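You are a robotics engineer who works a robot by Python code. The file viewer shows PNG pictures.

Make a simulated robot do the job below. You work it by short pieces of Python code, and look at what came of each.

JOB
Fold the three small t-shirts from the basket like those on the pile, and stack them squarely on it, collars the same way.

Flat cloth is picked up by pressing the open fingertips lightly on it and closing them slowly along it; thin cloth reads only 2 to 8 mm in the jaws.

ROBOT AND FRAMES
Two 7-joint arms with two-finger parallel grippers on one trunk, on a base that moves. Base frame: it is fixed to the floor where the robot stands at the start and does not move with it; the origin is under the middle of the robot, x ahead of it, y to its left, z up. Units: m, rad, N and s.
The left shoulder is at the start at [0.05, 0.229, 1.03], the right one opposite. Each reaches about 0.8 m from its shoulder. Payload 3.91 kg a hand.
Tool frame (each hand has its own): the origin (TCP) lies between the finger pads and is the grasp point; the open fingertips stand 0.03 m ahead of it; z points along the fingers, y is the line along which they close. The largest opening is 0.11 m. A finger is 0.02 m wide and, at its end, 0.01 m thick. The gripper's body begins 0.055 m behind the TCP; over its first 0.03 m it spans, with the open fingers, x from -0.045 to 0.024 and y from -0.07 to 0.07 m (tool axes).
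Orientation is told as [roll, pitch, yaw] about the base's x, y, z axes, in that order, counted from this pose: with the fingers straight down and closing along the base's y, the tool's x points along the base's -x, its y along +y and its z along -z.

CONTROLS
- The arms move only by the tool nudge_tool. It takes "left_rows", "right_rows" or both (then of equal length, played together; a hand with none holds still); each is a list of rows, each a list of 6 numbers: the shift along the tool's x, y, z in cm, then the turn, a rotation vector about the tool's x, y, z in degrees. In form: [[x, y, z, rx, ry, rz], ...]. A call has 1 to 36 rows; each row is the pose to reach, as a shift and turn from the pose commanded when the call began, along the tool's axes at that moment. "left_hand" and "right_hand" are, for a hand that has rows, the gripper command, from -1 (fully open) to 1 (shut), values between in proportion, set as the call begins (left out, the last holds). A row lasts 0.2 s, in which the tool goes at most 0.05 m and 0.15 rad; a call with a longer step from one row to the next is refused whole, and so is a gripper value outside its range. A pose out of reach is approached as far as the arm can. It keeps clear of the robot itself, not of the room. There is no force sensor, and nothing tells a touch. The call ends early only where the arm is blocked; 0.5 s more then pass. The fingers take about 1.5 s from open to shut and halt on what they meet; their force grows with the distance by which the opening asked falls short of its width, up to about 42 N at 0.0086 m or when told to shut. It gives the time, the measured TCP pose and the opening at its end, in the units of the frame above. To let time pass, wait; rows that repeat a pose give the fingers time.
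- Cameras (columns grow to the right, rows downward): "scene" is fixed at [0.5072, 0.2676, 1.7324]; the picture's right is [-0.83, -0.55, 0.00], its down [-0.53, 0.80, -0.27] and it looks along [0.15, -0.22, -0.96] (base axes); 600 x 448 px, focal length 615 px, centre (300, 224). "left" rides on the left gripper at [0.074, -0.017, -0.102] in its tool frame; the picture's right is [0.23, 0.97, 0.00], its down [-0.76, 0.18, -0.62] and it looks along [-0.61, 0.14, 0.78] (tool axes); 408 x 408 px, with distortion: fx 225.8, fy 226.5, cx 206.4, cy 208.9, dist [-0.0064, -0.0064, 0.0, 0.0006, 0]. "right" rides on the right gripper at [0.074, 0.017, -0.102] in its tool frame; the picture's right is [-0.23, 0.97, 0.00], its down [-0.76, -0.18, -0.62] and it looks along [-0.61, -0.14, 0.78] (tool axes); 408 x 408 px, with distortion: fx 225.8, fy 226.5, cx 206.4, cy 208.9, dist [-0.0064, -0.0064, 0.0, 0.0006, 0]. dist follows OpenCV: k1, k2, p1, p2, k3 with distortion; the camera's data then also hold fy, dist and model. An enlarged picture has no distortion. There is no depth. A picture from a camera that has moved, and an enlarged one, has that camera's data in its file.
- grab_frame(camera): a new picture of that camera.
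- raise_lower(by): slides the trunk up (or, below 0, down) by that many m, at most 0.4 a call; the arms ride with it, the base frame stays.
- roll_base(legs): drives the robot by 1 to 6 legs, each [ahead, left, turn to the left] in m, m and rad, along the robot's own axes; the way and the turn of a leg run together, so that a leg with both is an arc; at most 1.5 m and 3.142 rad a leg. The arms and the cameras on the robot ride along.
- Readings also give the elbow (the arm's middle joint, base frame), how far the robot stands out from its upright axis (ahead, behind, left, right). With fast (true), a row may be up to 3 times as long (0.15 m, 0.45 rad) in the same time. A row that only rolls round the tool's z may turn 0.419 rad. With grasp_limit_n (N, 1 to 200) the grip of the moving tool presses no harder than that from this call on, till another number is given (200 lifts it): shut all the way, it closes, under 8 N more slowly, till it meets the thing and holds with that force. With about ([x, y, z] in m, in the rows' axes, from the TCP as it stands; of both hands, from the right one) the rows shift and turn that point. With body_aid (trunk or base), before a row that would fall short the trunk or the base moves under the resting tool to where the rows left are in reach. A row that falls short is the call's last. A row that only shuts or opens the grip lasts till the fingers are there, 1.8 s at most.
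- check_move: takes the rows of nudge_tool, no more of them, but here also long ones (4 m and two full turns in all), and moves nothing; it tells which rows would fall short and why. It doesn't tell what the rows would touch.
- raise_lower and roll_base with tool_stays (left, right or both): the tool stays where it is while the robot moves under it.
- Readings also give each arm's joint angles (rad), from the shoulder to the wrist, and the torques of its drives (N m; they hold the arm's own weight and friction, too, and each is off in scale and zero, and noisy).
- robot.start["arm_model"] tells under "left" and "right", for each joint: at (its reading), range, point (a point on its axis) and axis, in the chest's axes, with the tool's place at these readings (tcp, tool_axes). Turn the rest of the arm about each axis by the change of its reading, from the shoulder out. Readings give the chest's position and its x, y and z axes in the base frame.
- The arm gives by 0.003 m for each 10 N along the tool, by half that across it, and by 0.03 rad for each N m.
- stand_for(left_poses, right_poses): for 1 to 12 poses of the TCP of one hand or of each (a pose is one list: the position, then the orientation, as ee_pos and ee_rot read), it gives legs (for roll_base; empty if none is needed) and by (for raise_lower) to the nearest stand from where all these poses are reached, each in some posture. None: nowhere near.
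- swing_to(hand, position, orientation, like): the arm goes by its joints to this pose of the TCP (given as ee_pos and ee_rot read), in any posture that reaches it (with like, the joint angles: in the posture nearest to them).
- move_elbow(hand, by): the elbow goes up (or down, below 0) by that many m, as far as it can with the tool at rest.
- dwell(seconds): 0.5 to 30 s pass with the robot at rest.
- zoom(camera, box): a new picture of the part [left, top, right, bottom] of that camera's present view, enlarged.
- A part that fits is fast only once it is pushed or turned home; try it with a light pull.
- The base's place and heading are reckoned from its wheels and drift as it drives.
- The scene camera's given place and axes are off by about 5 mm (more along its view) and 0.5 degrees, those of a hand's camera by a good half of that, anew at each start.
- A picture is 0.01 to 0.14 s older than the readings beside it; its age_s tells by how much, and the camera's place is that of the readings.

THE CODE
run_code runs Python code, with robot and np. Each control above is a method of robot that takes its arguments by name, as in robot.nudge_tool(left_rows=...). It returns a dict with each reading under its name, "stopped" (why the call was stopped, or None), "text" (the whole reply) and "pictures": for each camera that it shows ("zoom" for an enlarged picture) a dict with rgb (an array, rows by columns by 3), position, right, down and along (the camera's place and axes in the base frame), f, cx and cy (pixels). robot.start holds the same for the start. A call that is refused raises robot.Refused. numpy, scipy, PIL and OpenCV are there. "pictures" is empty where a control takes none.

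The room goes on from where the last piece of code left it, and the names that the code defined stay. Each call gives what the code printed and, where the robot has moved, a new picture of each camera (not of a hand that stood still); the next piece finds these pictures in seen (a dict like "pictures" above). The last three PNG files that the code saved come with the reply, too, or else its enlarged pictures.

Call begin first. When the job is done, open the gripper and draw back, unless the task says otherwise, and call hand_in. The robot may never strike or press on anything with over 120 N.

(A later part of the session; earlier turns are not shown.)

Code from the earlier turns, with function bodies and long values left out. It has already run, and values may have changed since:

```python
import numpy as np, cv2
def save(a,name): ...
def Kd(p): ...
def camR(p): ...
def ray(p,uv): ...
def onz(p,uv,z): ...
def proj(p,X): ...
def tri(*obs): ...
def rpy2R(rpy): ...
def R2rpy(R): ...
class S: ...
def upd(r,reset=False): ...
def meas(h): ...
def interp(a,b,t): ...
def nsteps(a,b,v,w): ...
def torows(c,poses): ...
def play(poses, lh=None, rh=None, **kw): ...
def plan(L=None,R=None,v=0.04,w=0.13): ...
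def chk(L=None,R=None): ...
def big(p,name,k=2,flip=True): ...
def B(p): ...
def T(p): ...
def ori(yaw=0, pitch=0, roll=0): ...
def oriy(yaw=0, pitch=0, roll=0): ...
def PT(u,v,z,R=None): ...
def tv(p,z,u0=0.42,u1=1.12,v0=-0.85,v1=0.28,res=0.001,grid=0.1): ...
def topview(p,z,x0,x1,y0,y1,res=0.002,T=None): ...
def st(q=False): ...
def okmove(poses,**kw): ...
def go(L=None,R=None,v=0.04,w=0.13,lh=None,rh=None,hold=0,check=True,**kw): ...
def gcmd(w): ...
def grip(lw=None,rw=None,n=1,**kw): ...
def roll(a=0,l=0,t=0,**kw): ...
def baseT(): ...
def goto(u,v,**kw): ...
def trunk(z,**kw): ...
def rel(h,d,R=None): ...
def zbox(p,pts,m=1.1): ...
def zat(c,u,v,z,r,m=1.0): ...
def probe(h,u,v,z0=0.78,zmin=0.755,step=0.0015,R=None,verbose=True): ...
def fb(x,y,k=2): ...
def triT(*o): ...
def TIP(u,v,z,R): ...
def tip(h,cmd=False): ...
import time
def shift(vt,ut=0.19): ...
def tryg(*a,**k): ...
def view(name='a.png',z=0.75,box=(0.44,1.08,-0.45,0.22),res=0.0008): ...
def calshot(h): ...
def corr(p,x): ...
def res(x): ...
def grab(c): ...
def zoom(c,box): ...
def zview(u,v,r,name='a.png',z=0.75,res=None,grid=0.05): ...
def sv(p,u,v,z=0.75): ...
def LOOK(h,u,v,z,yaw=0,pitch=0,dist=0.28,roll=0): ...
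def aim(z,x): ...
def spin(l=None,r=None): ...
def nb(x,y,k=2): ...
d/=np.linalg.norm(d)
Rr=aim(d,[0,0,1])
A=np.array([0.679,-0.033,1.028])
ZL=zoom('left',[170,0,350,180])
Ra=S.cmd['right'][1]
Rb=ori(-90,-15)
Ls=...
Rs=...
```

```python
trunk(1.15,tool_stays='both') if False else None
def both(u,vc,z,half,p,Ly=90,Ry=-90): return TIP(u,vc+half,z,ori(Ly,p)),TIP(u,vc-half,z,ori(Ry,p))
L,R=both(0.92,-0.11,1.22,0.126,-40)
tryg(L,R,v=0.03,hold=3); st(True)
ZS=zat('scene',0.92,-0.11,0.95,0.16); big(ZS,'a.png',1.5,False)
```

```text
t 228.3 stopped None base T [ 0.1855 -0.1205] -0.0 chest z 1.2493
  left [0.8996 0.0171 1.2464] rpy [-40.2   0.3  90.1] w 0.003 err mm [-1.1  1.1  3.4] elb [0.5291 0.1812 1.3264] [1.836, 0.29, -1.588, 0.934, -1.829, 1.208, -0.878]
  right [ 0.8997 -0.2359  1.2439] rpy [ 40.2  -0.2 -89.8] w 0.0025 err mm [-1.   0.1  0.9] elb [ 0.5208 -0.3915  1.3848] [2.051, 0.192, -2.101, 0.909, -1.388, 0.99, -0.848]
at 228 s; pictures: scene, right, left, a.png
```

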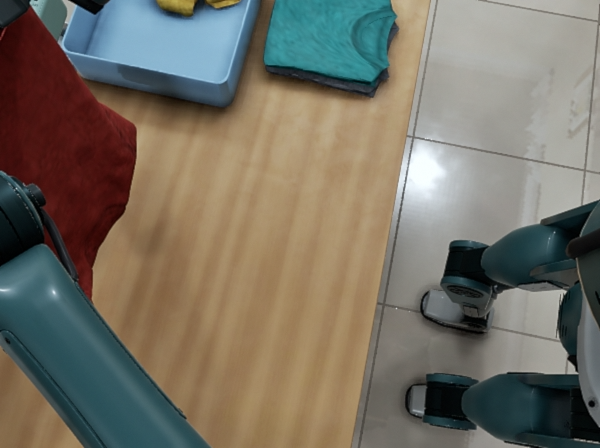

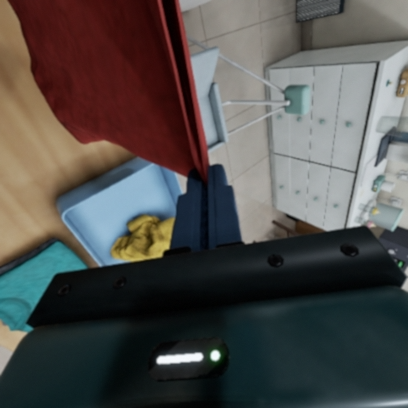

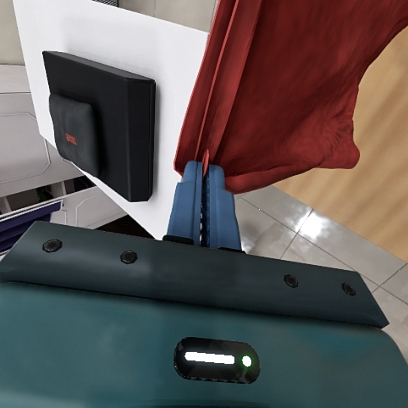

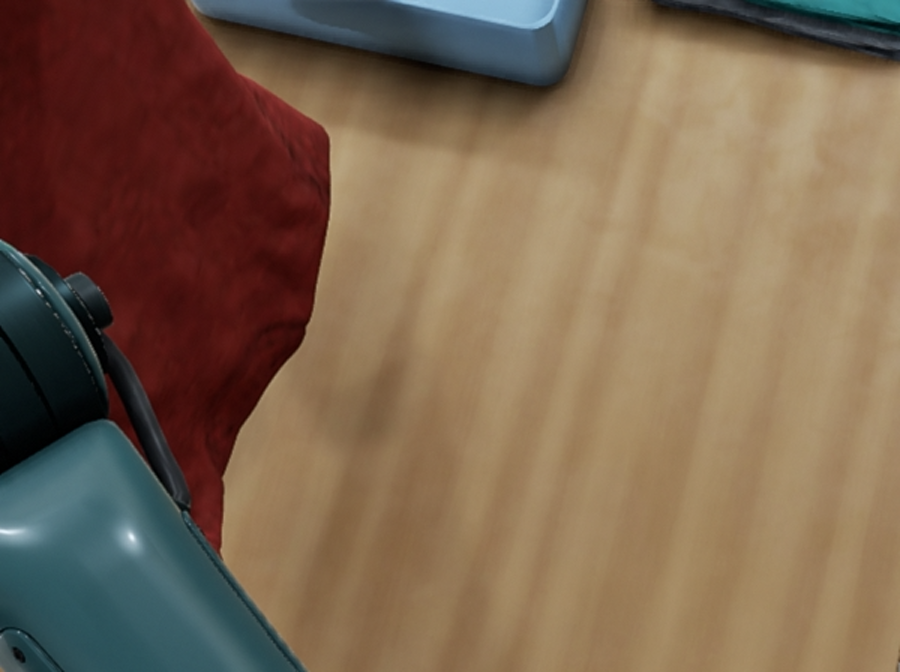

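```python
t0=time.time()
way=[(0.92,1.14,-40),(0.80,1.0,-30),(0.66,0.86,-15),(0.56,0.79,0),(0.52,0.755,0)]
LR=[both(u,-0.11,z,0.126,p) for u,z,p in way]
chk([a for a,b in LR],[b for a,b in LR])
trunk(1.17,tool_stays='both')
LR=[both(u,-0.11,z,0.126,p) for u,z,p in way]
tryg([a for a,b in LR],[b for a,b in LR],v=0.035); st(True)
view(); print(time.time()-t0)
```

```text
every row is in reach
t 237.5 stopped None base T [ 0.1855 -0.1205] -0.0 chest z 1.1724
  left [0.5203 0.0169 0.7837] rpy [-0.2 -0.3 90. ] w 0.003 err mm [ 0.3  0.9 -1.3] elb [0.4814 0.2862 1.0969] [1.302, 0.665, -1.972, 2.028, -2.047, 1.185, -0.072]
  right [ 0.5202 -0.234   0.7827] rpy [  0.3  -0.1 -90.3] w 0.0025 err mm [ 0.2  2.  -2.3] elb [ 0.5191 -0.4845  1.1382] [1.491, 0.518, -2.197, 2.012, -1.969, 1.016, 0.073]
58.179972648620605
at 238 s; pictures: scene, right, left, a.png
```

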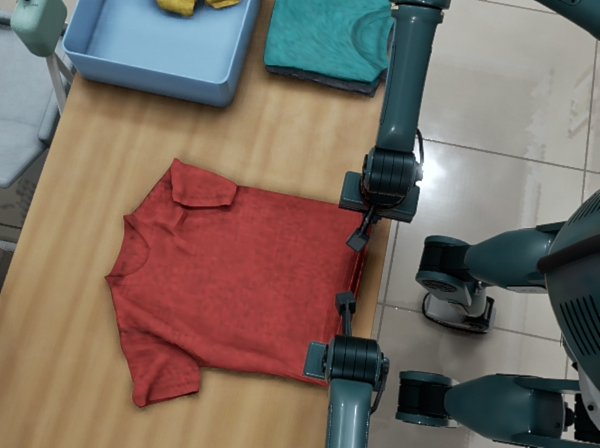

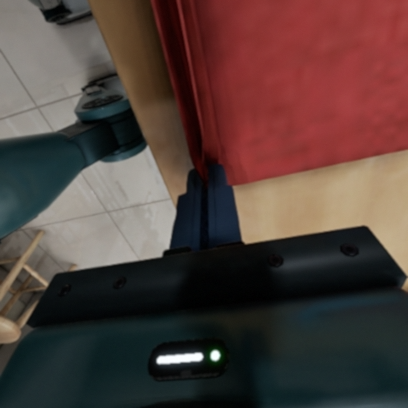

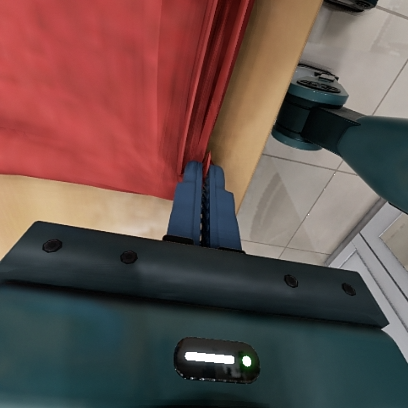

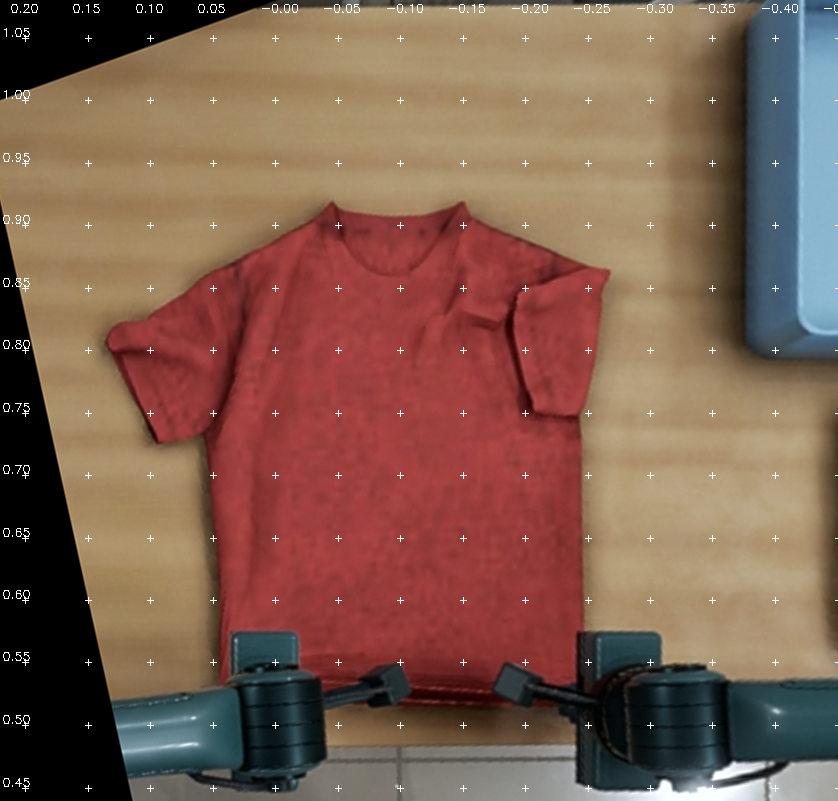

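```python
grip(0.025,0.025,n=2)
L,R=both(0.50,-0.11,0.80,0.126,0); go(L,R,v=0.02)
go(PT(0.55,0.24,0.93,ori(60,0)),PT(0.58,-0.45,0.95,ori(-60,0)))
ZS=zview(0.72,-0.10,0.27)
```

```text
at 246 s; pictures: scene, right, left, a.png
```

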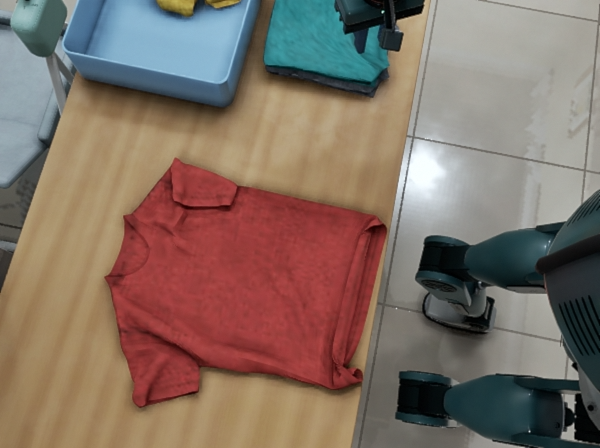

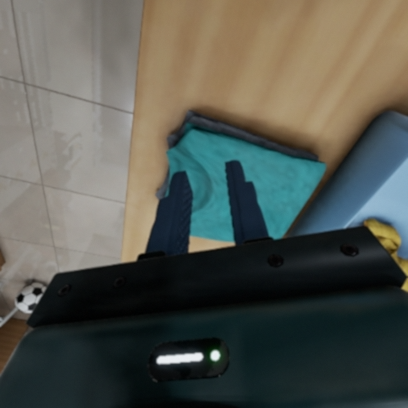

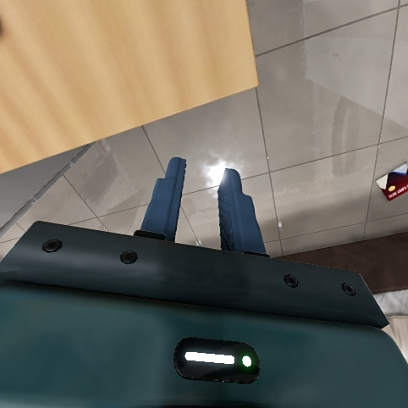

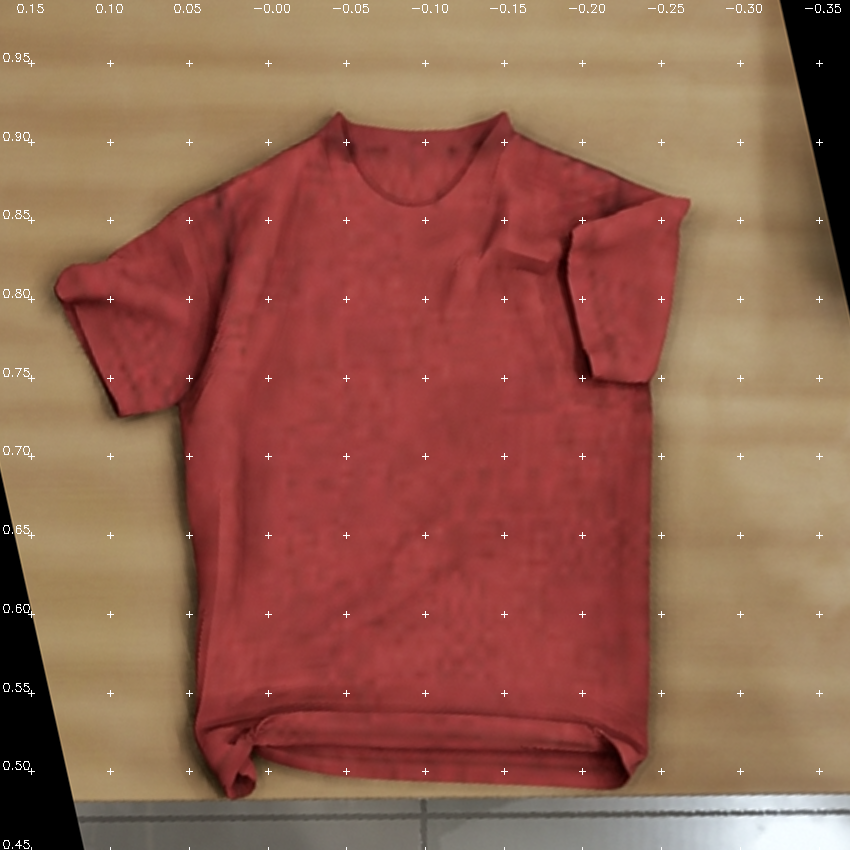

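```python
tryg(LOOK('left',0.52,-0.03,0.75,0,10,0.24),LOOK('right',0.80,-0.22,0.75,0,-20,0.24),lh=-1,rh=-1); st(True)
ZL=zat('left',0.52,-0.03,0.75,0.07); ZR=zat('right',0.80,-0.22,0.75,0.08)
big(ZL,'a.png');big(ZR,'b.png')
```

```text
t 249.0 stopped None base T [ 0.1855 -0.1205] -0.0 chest z 1.1684
  left [ 0.5724 -0.0203  0.876 ] rpy [0.3 9.9 0.2] w 0.1101 err mm [ 0.6  2.3 -0.5] elb [0.5169 0.2516 1.1517] [1.525, 0.534, -1.859, 1.838, -1.525, 1.332, -1.861]
  right [ 0.7805 -0.2264  0.8824] rpy [  0.1 -20.   -0.4] w 0.1097 err mm [-1.1  1.  -3. ] elb [ 0.5392 -0.4392  1.1798] [1.641, 0.358, -2.049, 1.353, -1.74, 0.965, -2.018]
at 249 s; pictures: scene, right, left, a.png, b.png
```

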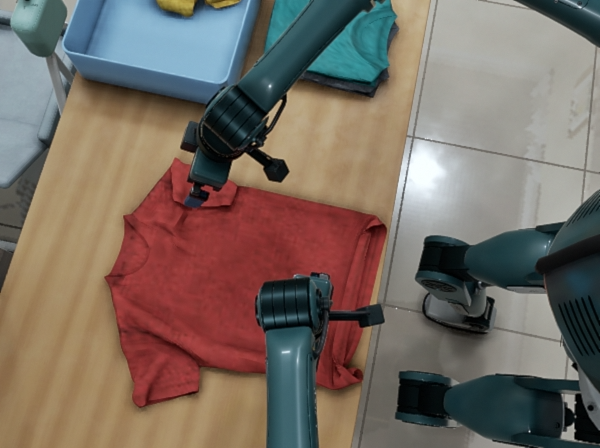

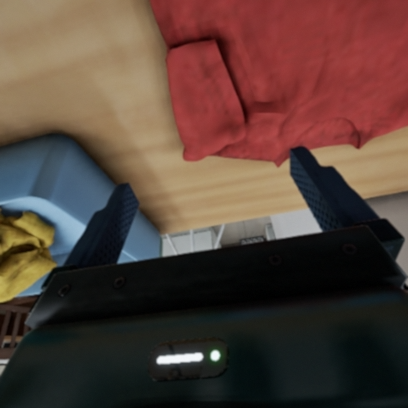

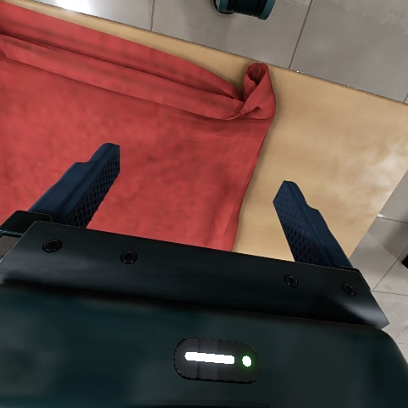

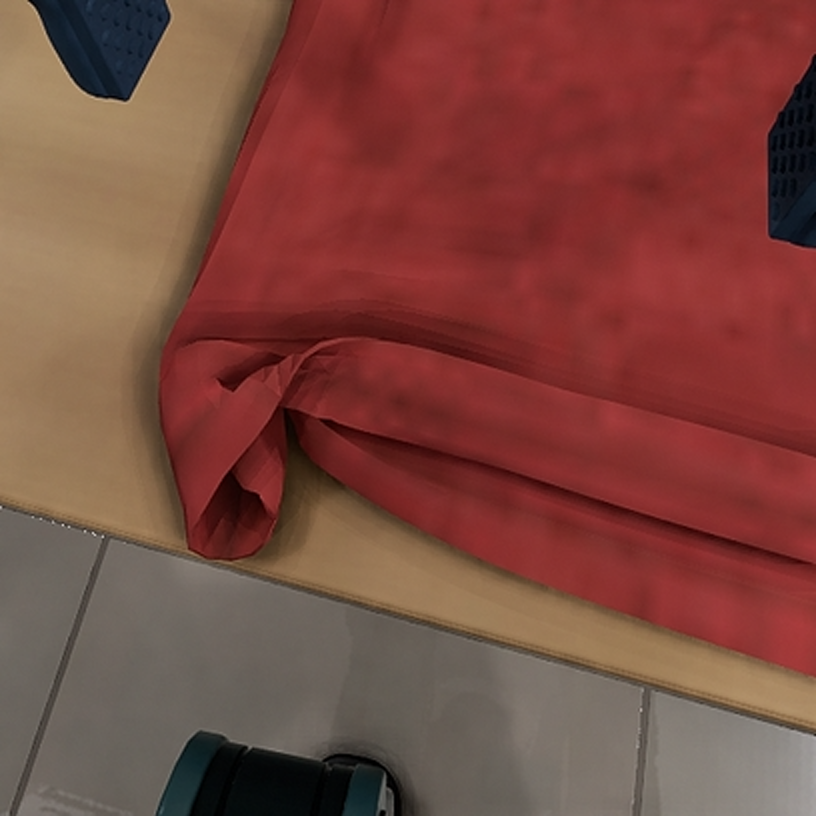

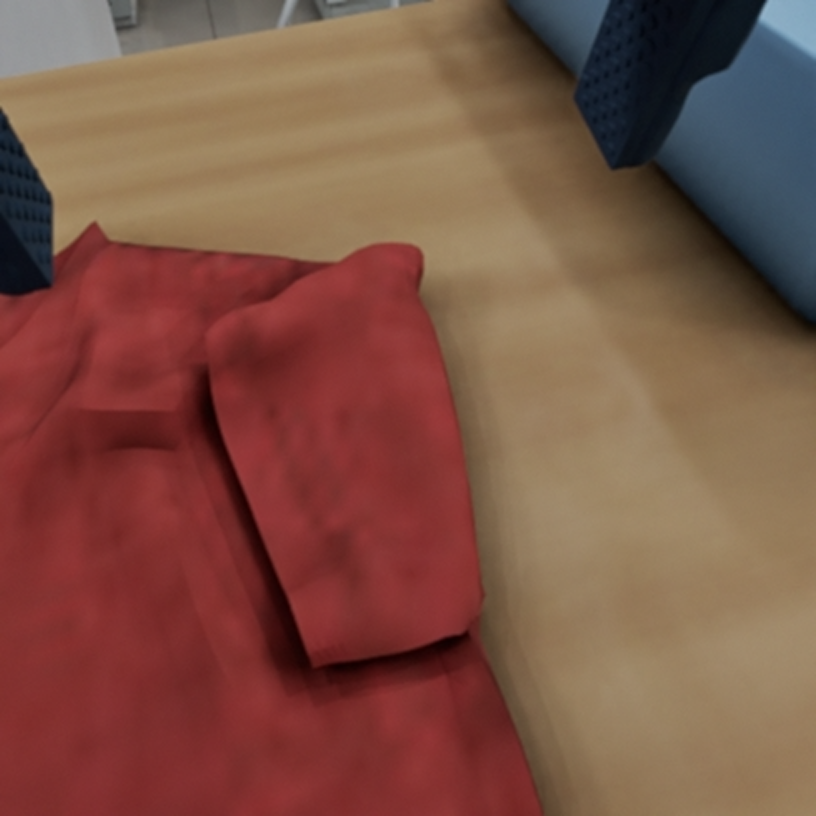

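```python
print(triT(sv(ZS,0.843,-0.193),(ZR,fb(208,335))),triT(sv(ZS,0.749,-0.207),(ZR,fb(313,665))))
print('collar tip',triT(sv(ZS,0.919,-0.150),(ZR,fb(96,222))),'armpit',triT(sv(ZS,0.748,-0.242),(ZR,fb(470,632))))
print('hem',triT(sv(ZS,0.482,0.022),(ZL,fb(213,558))),triT(sv(ZS,0.515,0.01),(ZL,fb(285,408))))
Rr=ori(8,-10)
go(PT(0.55,0.15,0.93,ori(30,0)),TIP(0.80,-0.208,0.80,Rr),rh=gcmd(0.035),hold=2)
go(None,TIP(0.80,-0.208,0.752,Rr),v=0.015); st()
ZR=zoom('right',[110,70,300,260]); big(ZR,'a.png')
```

```text
(array([ 0.838 , -0.1888,  0.7714]), [0.0016, 0.0016]) (array([ 0.7473, -0.2029,  0.7706]), [0.0025, 0.0025])
collar tip (array([ 0.9173, -0.1497,  0.7574]), [0.0015, 0.0015]) armpit (array([ 0.7443, -0.2351,  0.7755]), [0.0013, 0.0013])
hem (array([0.4823, 0.0213, 0.7291]), [0.0023, 0.0023]) (array([0.5182, 0.0095, 0.7562]), [0.0029, 0.0029])
t 252.6 stopped None base T [ 0.1855 -0.1205] -0.0 chest z 1.1677
  left [0.5509 0.1521 0.9294] rpy [ 0.1 -0.1 29.9] w 0.1101 err mm [ 0.9  2.1 -0.6] elb [0.3745 0.3888 1.1779] 
  right [ 0.7946 -0.2057  0.78  ] rpy [ -1.3 -10.    7.9] w 0.0348 err mm [-0.2  2.3 -1.5] elb [ 0.5484 -0.3703  1.0983]
at 253 s; pictures: scene, right, left, a.png
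```

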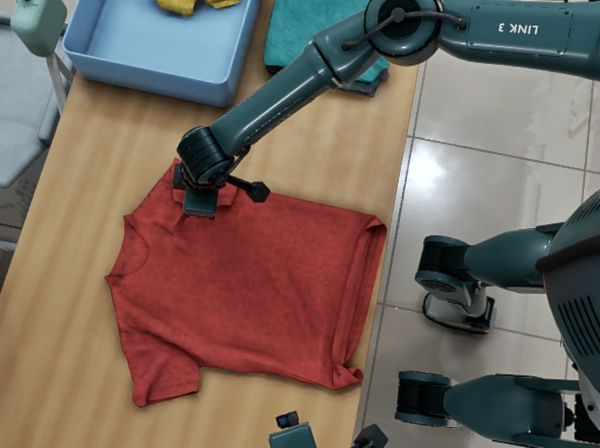

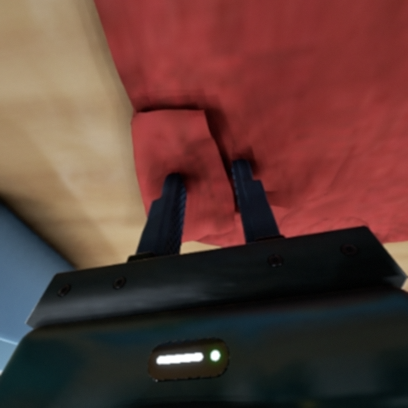

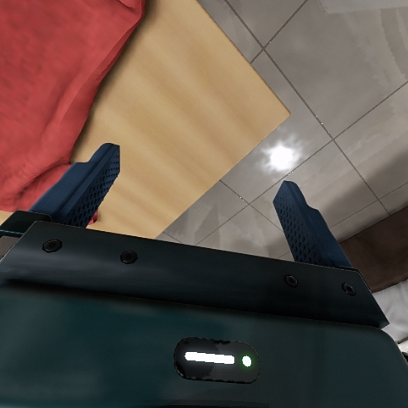

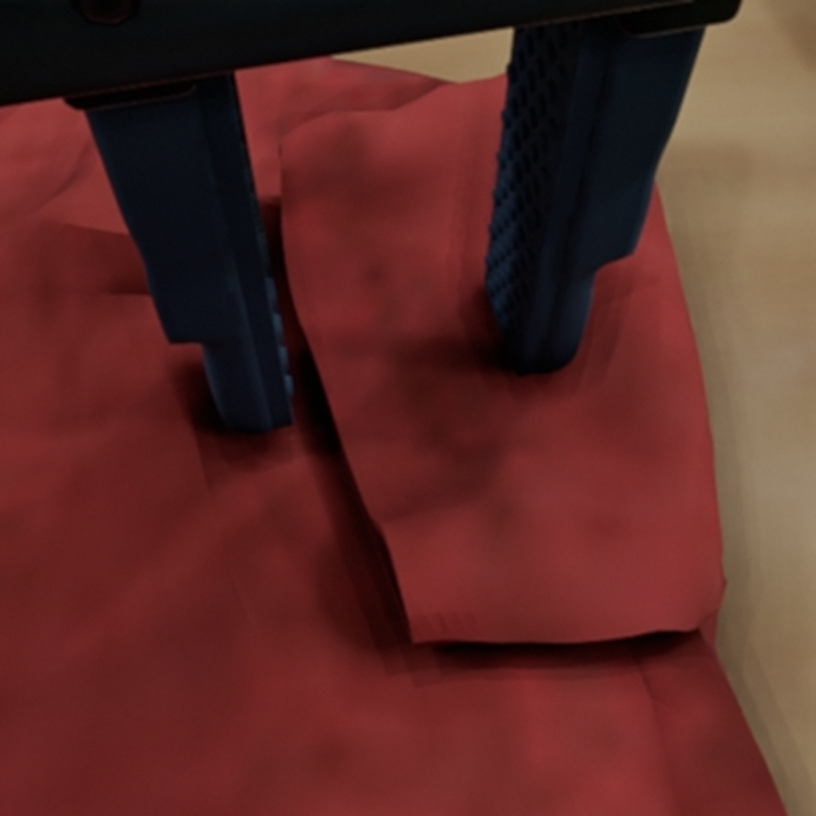

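```python
go(None,TIP(0.80,-0.208,0.7555,Rr),v=0.015)
grip(None,0,n=3,grasp_limit_n=12); st()
go(None,TIP(0.795,-0.235,0.80,Rr),v=0.015); st()
ZR=zoom('right',[110,40,300,230]); big(ZR,'a.png')
```

```text
t 255.9 stopped None base T [ 0.1855 -0.1205] -0.0 chest z 1.1677
  left [0.5509 0.1522 0.9294] rpy [ 0.1 -0.1 29.9] w 0.1101 err mm [ 0.9  2.2 -0.6] elb [0.3745 0.3888 1.1779] 
  right [ 0.7945 -0.2063  0.7833] rpy [ -1.3 -10.1   7.9] w 0.0 err mm [-0.3  1.7 -1.7] elb [ 0.5439 -0.3697  1.1007] 
t 257.2 stopped None base T [ 0.1855 -0.1205] -0.0 chest z 1.1701
  left [0.5509 0.1522 0.9292] rpy [ 0.1  0.  29.9] w 0.1101 err mm [ 0.9  2.2 -0.8] elb [0.3774 0.3873 1.1824] 
  right [ 0.7894 -0.2338  0.8286] rpy [ -1.4 -10.1   7.9] w 0.0 err mm [-0.4  1.2 -0.9] elb [ 0.544  -0.4067  1.1383]
at 257 s; pictures: scene, right, a.png
```

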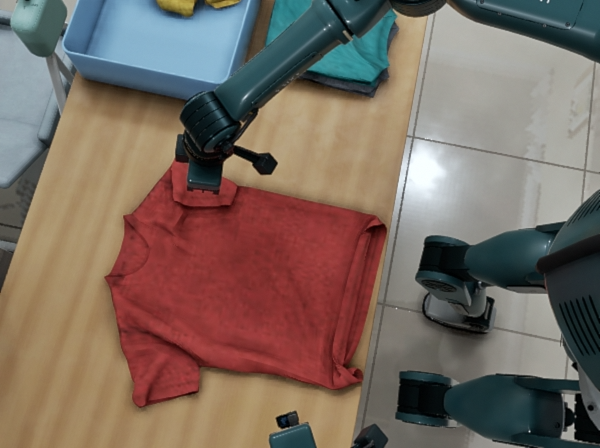

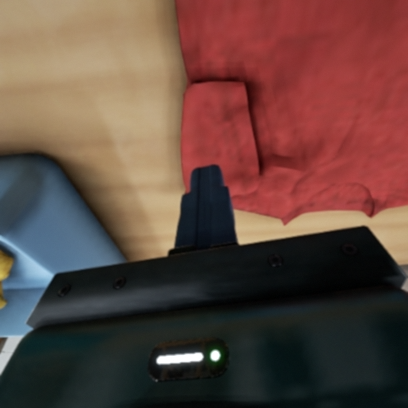

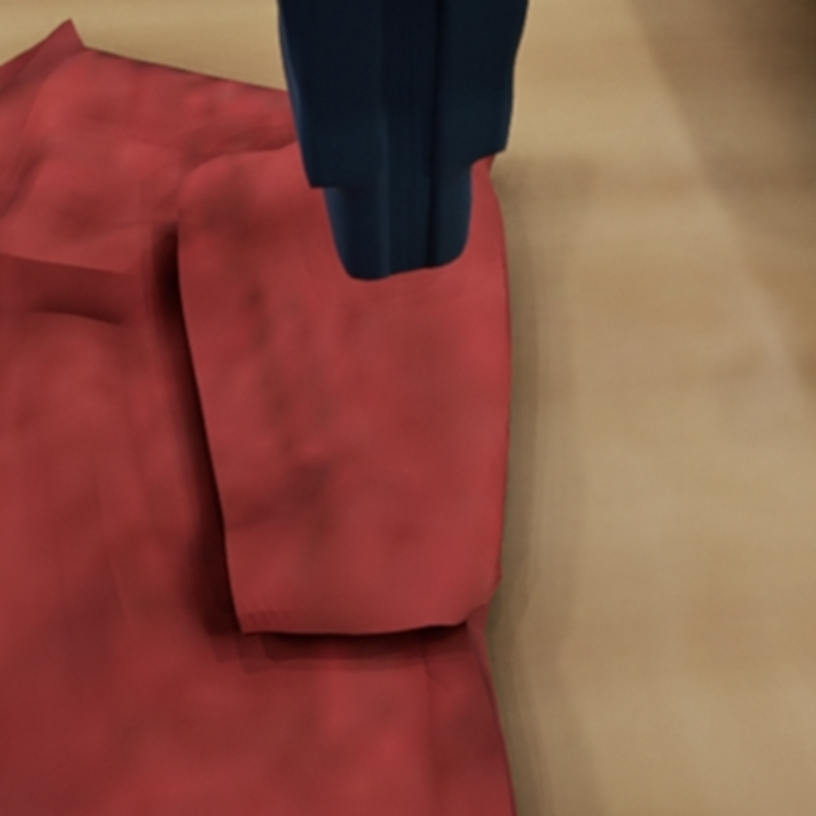

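```python
go(None,TIP(0.80,-0.21,0.79,Rr),rh=gcmd(0.045),hold=3)
go(None,TIP(0.80,-0.21,0.748,Rr),v=0.015); st()
grip(None,0,n=3); st()
go(None,TIP(0.795,-0.235,0.80,Rr),v=0.015); st()
ZR=zoom('right',[110,40,300,230]); big(ZR,'a.png')
```

```text
t 259.1 stopped None base T [ 0.1855 -0.1205] -0.0 chest z 1.1701
  left [0.551  0.1522 0.9294] rpy [ 0.1 -0.1 29.9] w 0.1101 err mm [ 1.   2.2 -0.6] elb [0.3774 0.3873 1.1824] 
  right [ 0.7939 -0.2094  0.7765] rpy [ -1.3 -10.1   7.9] w 0.0453 err mm [-0.8  0.6 -1. ] elb [ 0.544  -0.3685  1.0959] 
t 262.2 stopped None base T [ 0.1855 -0.1205] -0.0 chest z 1.1701
  left [0.5509 0.1521 0.9295] rpy [ 0.1 -0.1 29.9] w 0.1101 err mm [ 0.9  2.1 -0.5] elb [0.3774 0.3873 1.1824] 
  right [ 0.7934 -0.2096  0.7775] rpy [ -1.1 -10.    7.8] w 0.0064 err mm [-1.4  0.4 -0. ] elb [ 0.5441 -0.366   1.0974] 
t 263.5 stopped None base T [ 0.1855 -0.1205] -0.0 chest z 1.1701
  left [0.5509 0.1522 0.9294] rpy [ 0.1  0.  29.9] w 0.1101 err mm [ 0.9  2.2 -0.6] elb [0.3774 0.3873 1.1824] 
  right [ 0.789  -0.2347  0.8293] rpy [ -1.1 -10.1   7.8] w 0.0063 err mm [-0.7  0.3 -0.2] elb [ 0.5445 -0.4097  1.14  ]
at 264 s; pictures: scene, right, a.png
```

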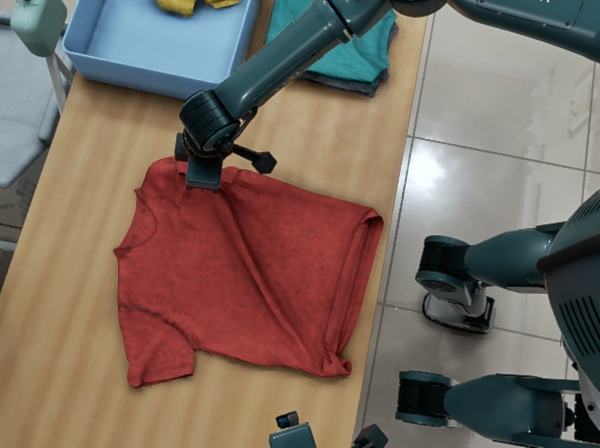

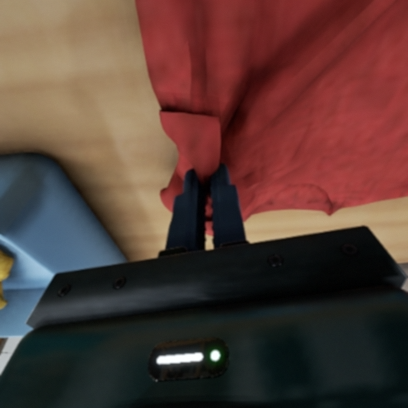

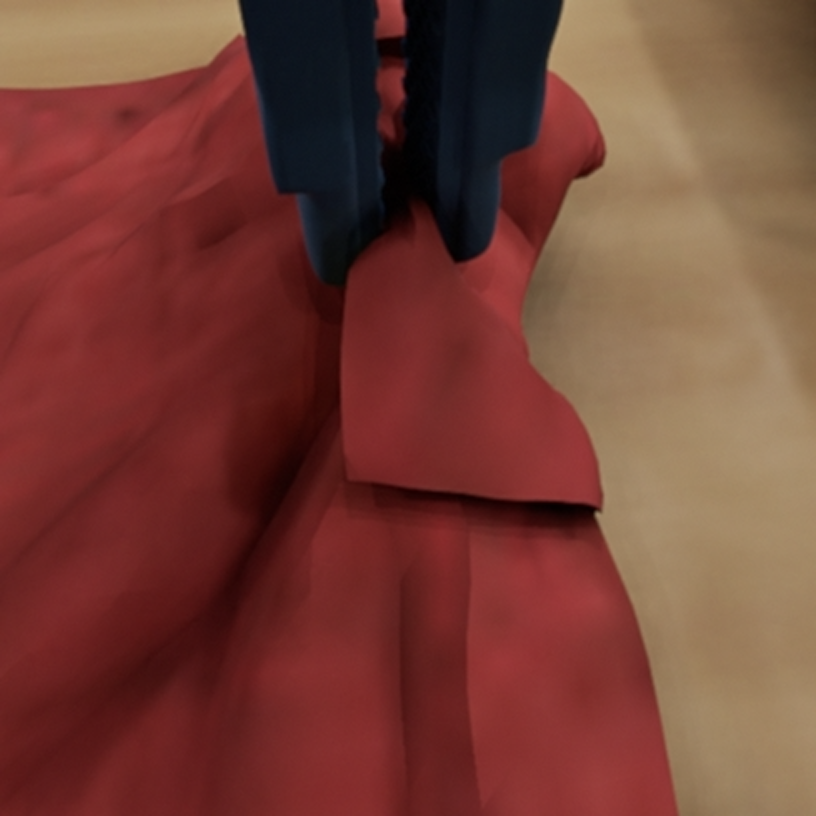

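```python
go(None,TIP(0.78,-0.225,0.755,Rr),v=0.015)
grip(None,0.04,n=2)
go(None,[TIP(0.78,-0.225,0.83,Rr),LOOK('right',0.78,-0.22,0.75,-40,-20,0.24)])
ZR=zat('right',0.78,-0.22,0.75,0.08); big(ZR,'b.png')
```

```text
at 268 s; pictures: scene, right, b.png
```

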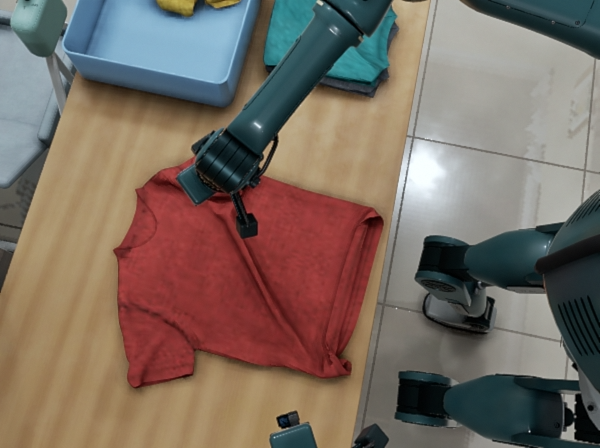

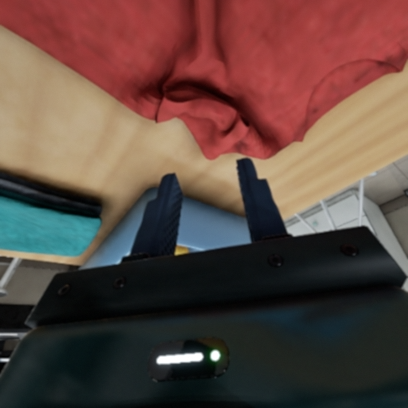

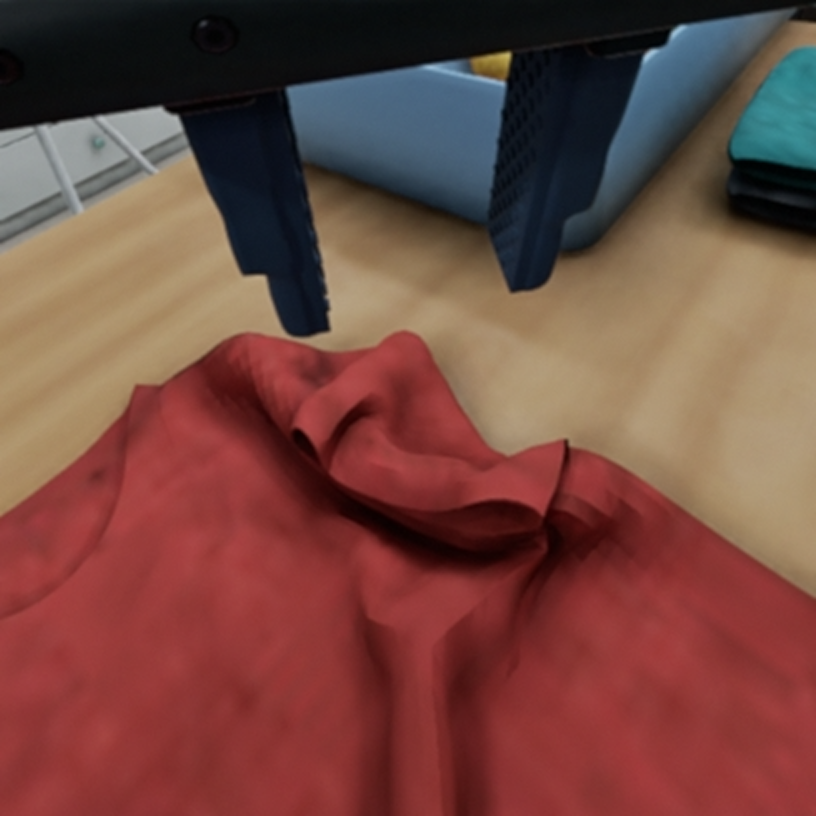

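```python
ZRa=ZR
go(None,LOOK('right',0.78,-0.22,0.76,15,-10,0.22))
ZR=zat('right',0.78,-0.22,0.76,0.07); big(ZR,'b.png')
```

```text
at 270 s; pictures: scene, right, b.png
```

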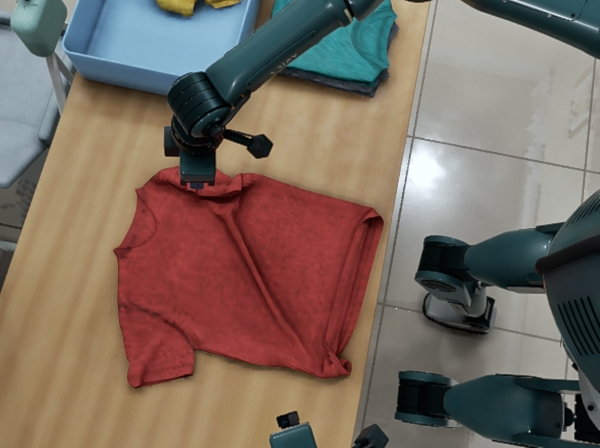

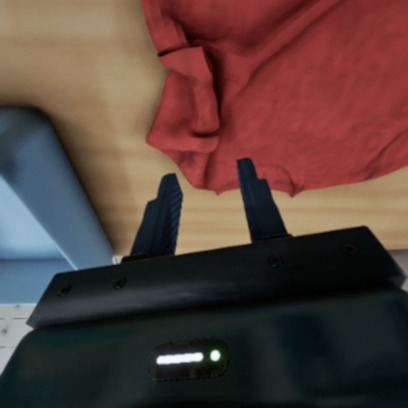

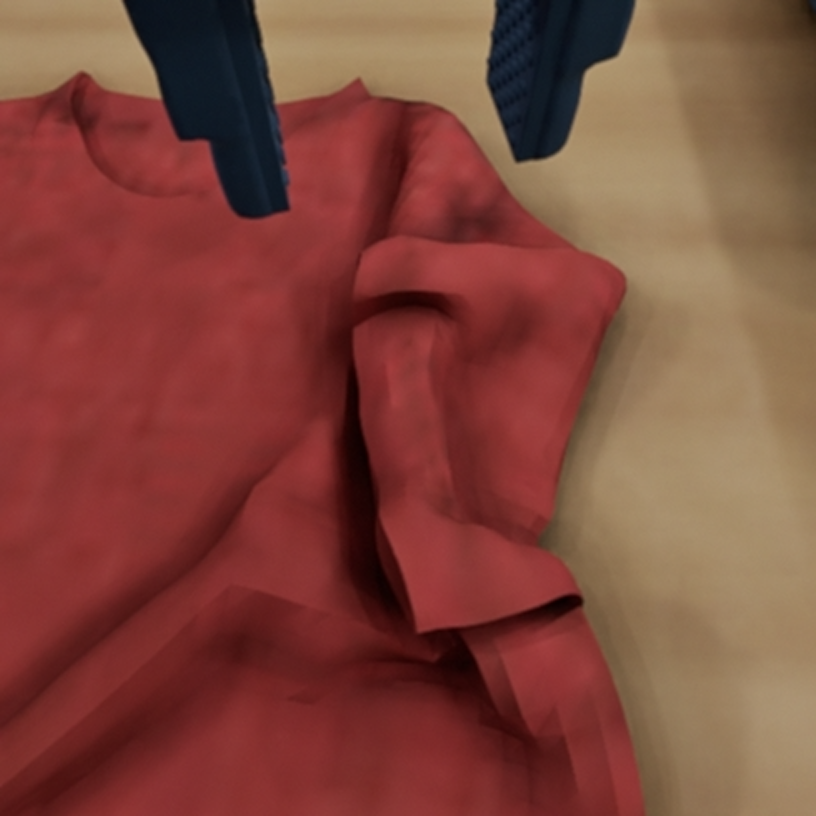

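```python
print('upper',triT((ZRa,fb(297,430)),(ZR,fb(360,262))))
print('lower',triT((ZRa,fb(543,520)),(ZR,fb(417,631))))
print('armpit',triT((ZRa,fb(568,440)),(ZR,fb(582,600))))
print('ridge',triT((ZRa,fb(368,618)),(ZR,fb(232,588))))
print('collar',triT((ZRa,fb(135,385)),(ZR,fb(360,79))))
```

```text
upper (array([ 0.8164, -0.2083,  0.7844]), [0.0005, 0.0005])
lower (array([ 0.7396, -0.2238,  0.7874]), [0.0012, 0.0012])
armpit (array([ 0.747 , -0.2542,  0.7808]), [0.0009, 0.0009])
ridge (array([ 0.7574, -0.1842,  0.7749]), [0.0078, 0.0078])
collar (array([ 0.9098, -0.1998,  0.7541]), [0.0004, 0.0004])
at 270 s; pictures: none, as the robot has not moved
```

```python
Rr=ori(10,-5)
go(None,TIP(0.765,-0.228,0.82,Rr),rh=gcmd(0.045),hold=1)
go(None,TIP(0.765,-0.228,0.764,Rr),v=0.015)
grip(None,0,n=3); st()
go(None,TIP(0.765,-0.26,0.81,Rr),v=0.015); st()
ZR=zoom('right',[110,40,300,230]); big(ZR,'a.png')
```

```text
t 276.0 stopped None base T [ 0.1855 -0.1205] -0.0 chest z 1.1753
  left [0.5496 0.1507 0.9292] rpy [ 0.1 -0.1 29.9] w 0.1101 err mm [-0.4  0.7 -0.8] elb [0.3714 0.3881 1.1853] 
  right [ 0.7622 -0.2272  0.7919] rpy [-0.5 -5.   9.9] w 0.0052 err mm [-0.2  0.8 -2. ] elb [ 0.5428 -0.4037  1.1156] 
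t 277.6 stopped None base T [ 0.1855 -0.1205] -0.0 chest z 1.1753
  left [0.5496 0.1507 0.9292] rpy [ 0.1 -0.1 29.9] w 0.1101 err mm [-0.4  0.7 -0.8] elb [0.3714 0.3881 1.1853] 
  right [ 0.7621 -0.2591  0.8384] rpy [-0.5 -5.   9.9] w 0.0052 err mm [-0.3  0.9 -1.5] elb [ 0.5371 -0.4403  1.1539]
at 278 s; pictures: scene, right, a.png
```

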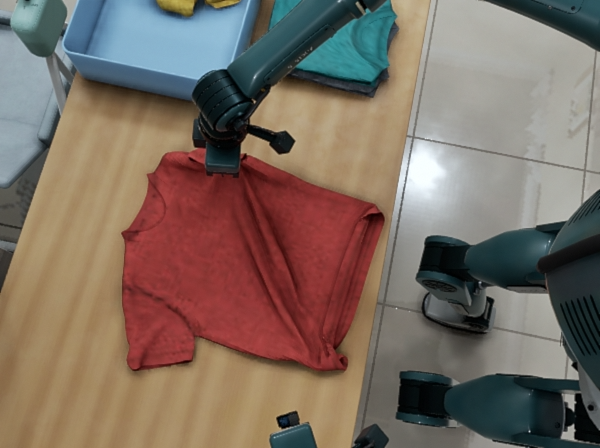

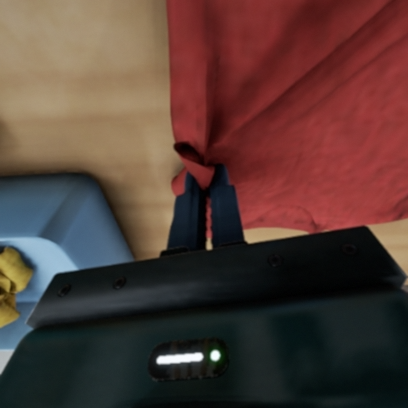

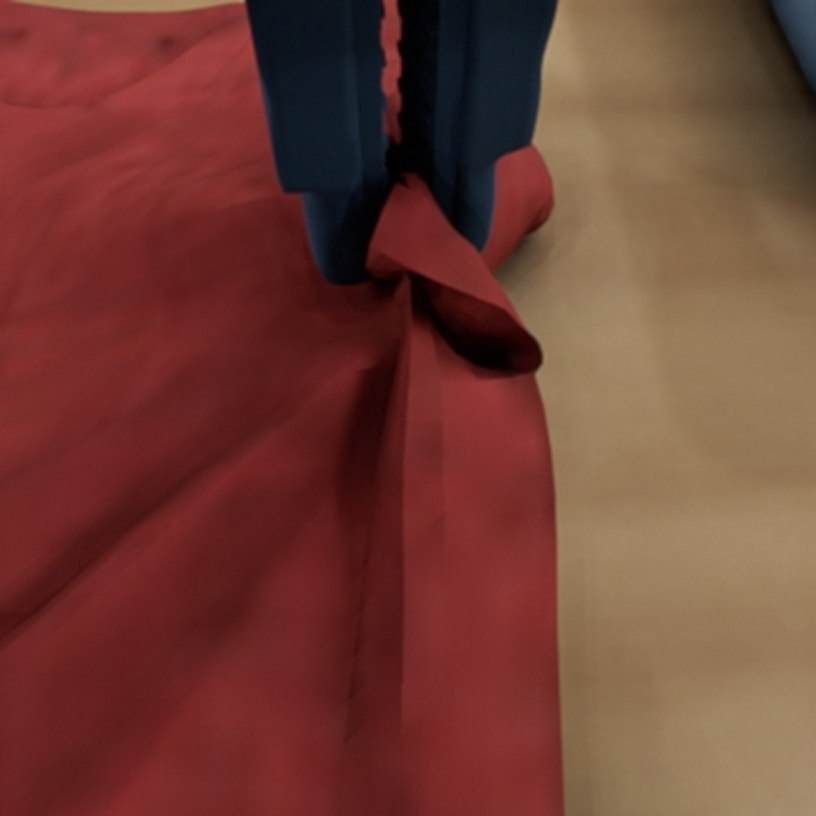

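```python
go(PT(0.62,0.05,0.88,ori(0,-5)),TIP(0.74,-0.21,0.775,ori(0,0)),lh=1,v=0.02)
go(TIP(0.73,-0.03,0.80,ori(0,-10)))
go(TIP(0.73,-0.03,0.742,ori(0,-10)),v=0.015); st()
go(None,TIP(0.74,-0.24,0.757,ori(0,0)),v=0.015)
grip(None,0.045,n=2)
ZR=zoom('right',[110,40,300,230]); big(ZR,'a.png')
go(None,TIP(0.735,-0.28,0.757,ori(0,0)),v=0.012); st()
ZR=zoom('right',[110,40,300,230]); big(ZR,'b.png')
```

```text
t 282.1 stopped None base T [ 0.1855 -0.1205] -0.0 chest z 1.1777
  left [ 0.7239 -0.0279  0.7739] rpy [  0.1 -10.1   0.2] w 0.0001 err mm [-0.9  2.1  2.4] elb [0.5279 0.1856 1.0951] 
  right [ 0.7391 -0.2099  0.8039] rpy [ 0.  -0.1 -0. ] w 0.0051 err mm [-0.9  0.1 -1.1] elb [ 0.5446 -0.3968  1.1227] 
t 285.5 stopped None base T [ 0.1855 -0.1205] -0.0 chest z 1.1775
  left [ 0.7239 -0.0279  0.7739] rpy [  0.1 -10.1   0.2] w 0.0001 err mm [-0.9  2.1  2.4] elb [0.5287 0.188  1.0934] 
  right [ 0.7347 -0.2788  0.7854] rpy [ 0.1 -0.1 -0. ] w 0.0446 err mm [-0.3  1.2 -1.6] elb [ 0.5294 -0.4457  1.1215]
at 286 s; pictures: scene, right, left, a.png, b.png
```

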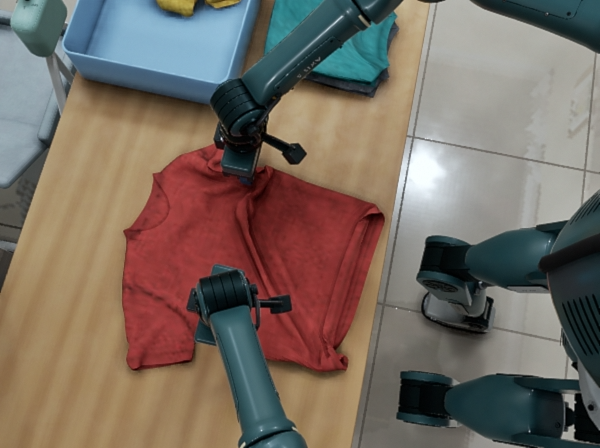

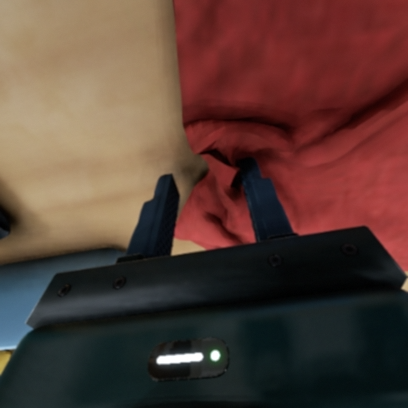

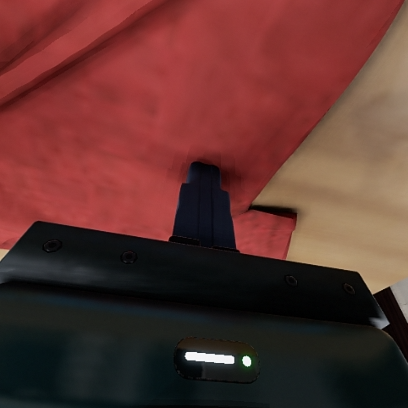

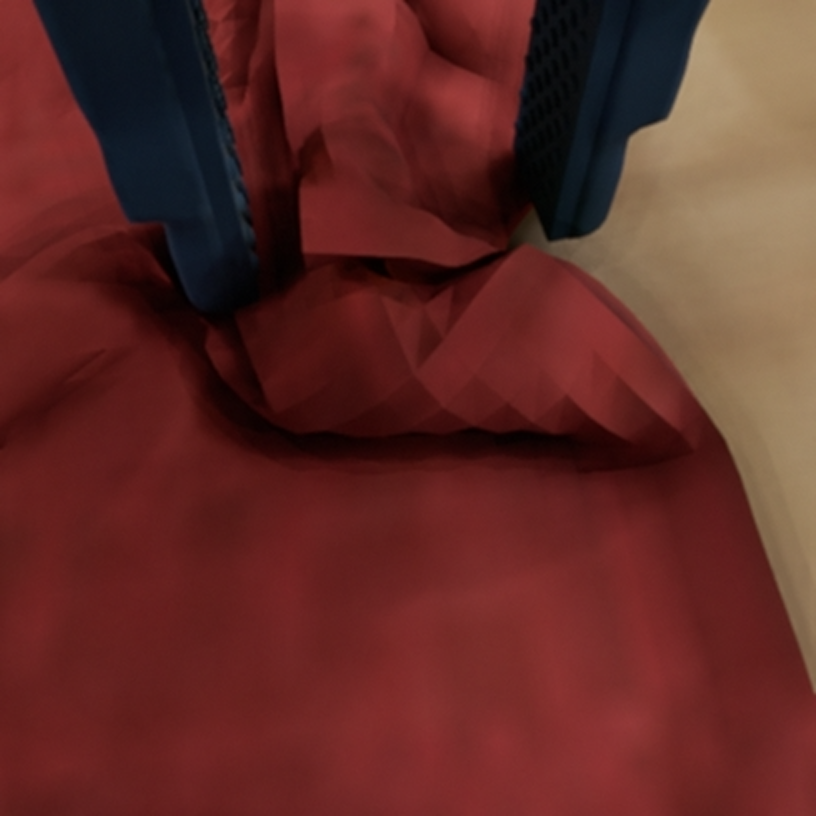

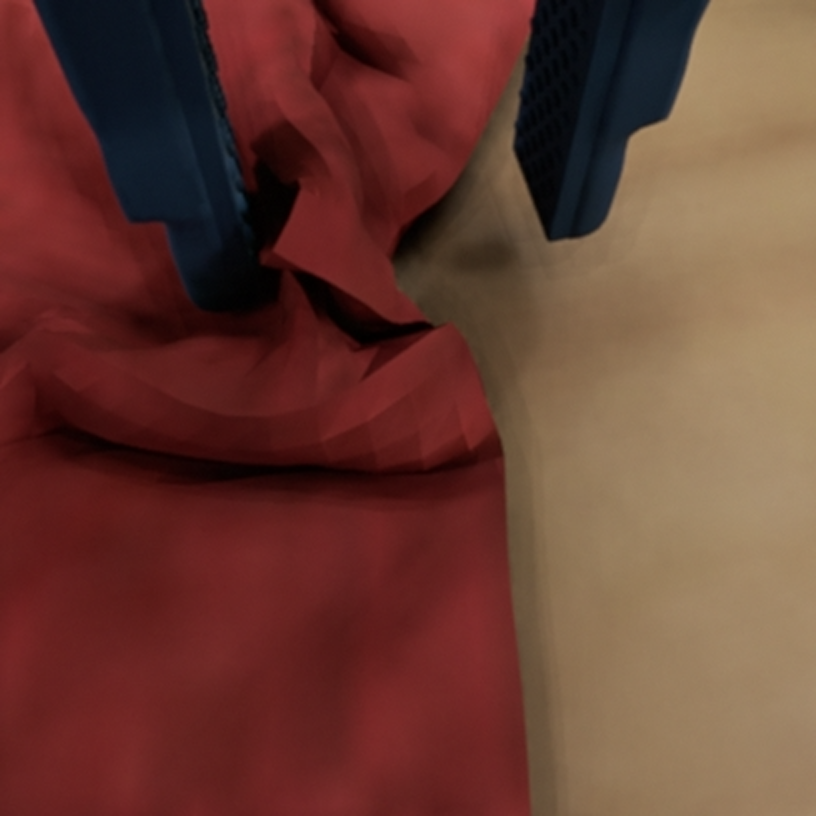

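```python
go(None,TIP(0.73,-0.36,0.757,ori(0,0)),v=0.012); st()
go(None,[TIP(0.72,-0.36,0.85,ori(0,0)),PT(0.6,-0.42,0.95,ori(0,0))])
ZS=zview(0.78,-0.22,0.15)
```

```text
t 287.4 stopped None base T [ 0.1855 -0.1205] -0.0 chest z 1.1775
  left [ 0.7238 -0.028   0.7739] rpy [  0.1 -10.1   0.2] w 0.0001 err mm [-1.   2.   2.4] elb [0.5287 0.188  1.0934] 
  right [ 0.7287 -0.3582  0.7844] rpy [ 0.1 -0.1 -0. ] w 0.0446 err mm [-1.3  1.8 -2.6] elb [ 0.5097 -0.4991  1.1241]
at 289 s; pictures: scene, right, a.png
```

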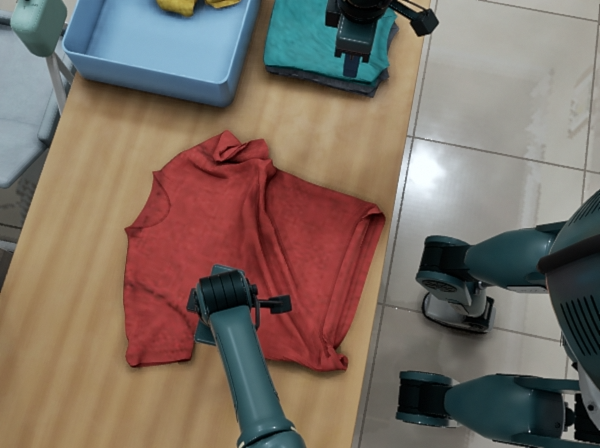

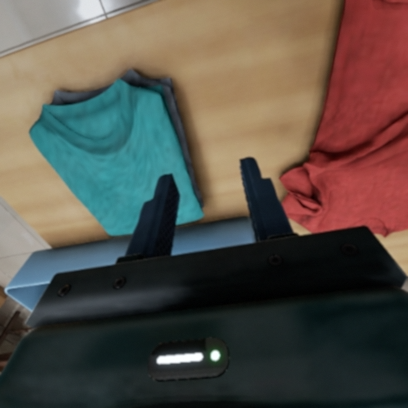

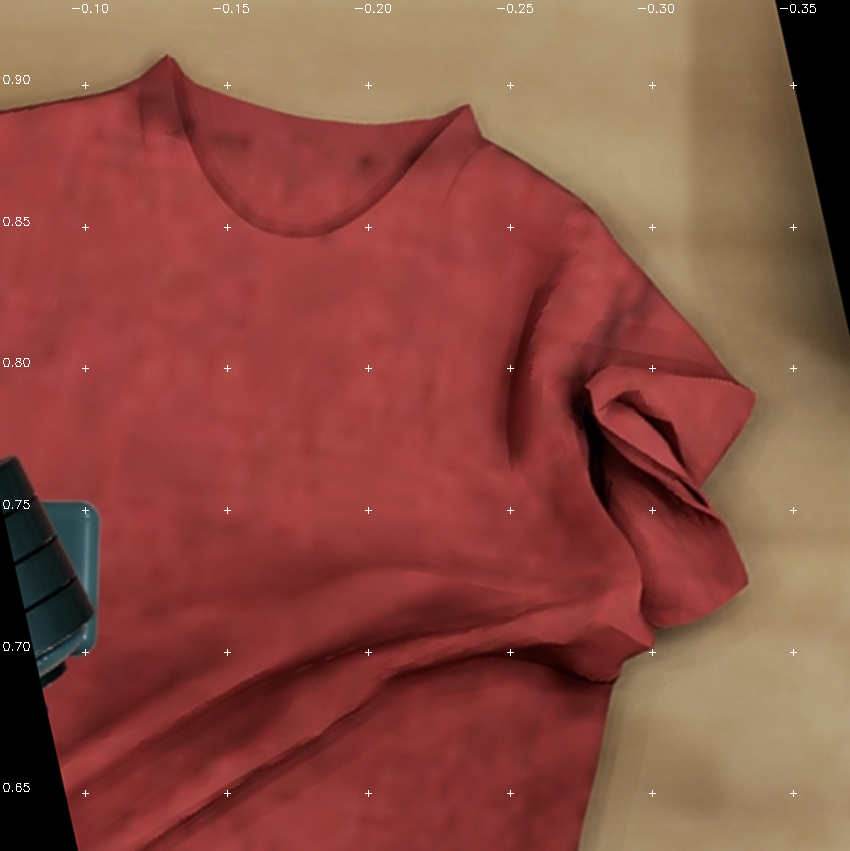

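```python
Rs_=ori(0,-10,-22)
print(T(Rs_[:,2]))
go(None,[TIP(0.75,-0.28,0.86,Rs_),TIP(0.795,-0.25,0.80,Rs_)],rh=1,hold=2)
go(None,TIP(0.795,-0.25,0.759,Rs_),v=0.015)
go(None,[TIP(0.785,-0.30,0.759,Rs_),TIP(0.765,-0.355,0.757,Rs_)],v=0.012); st()
go(None,[TIP(0.75,-0.355,0.85,Rs_),PT(0.6,-0.42,0.95,ori(0,0))])
ZS=zview(0.78,-0.22,0.15)
```

```text
[ 0.161  -0.3746 -0.9131]
t 295.7 stopped None base T [ 0.1855 -0.1205] -0.0 chest z 1.1731
  left [ 0.7238 -0.0278  0.7739] rpy [  0.1 -10.1   0.2] w 0.0001 err mm [-1.   2.2  2.4] elb [0.5311 0.1826 1.0937] 
  right [ 0.7585 -0.3423  0.7825] rpy [-21.6 -10.1  -0.3] w 0.0001 err mm [-1.7  1.5 -1.9] elb [ 0.5365 -0.4321  1.1252]
at 298 s; pictures: scene, right, a.png
```

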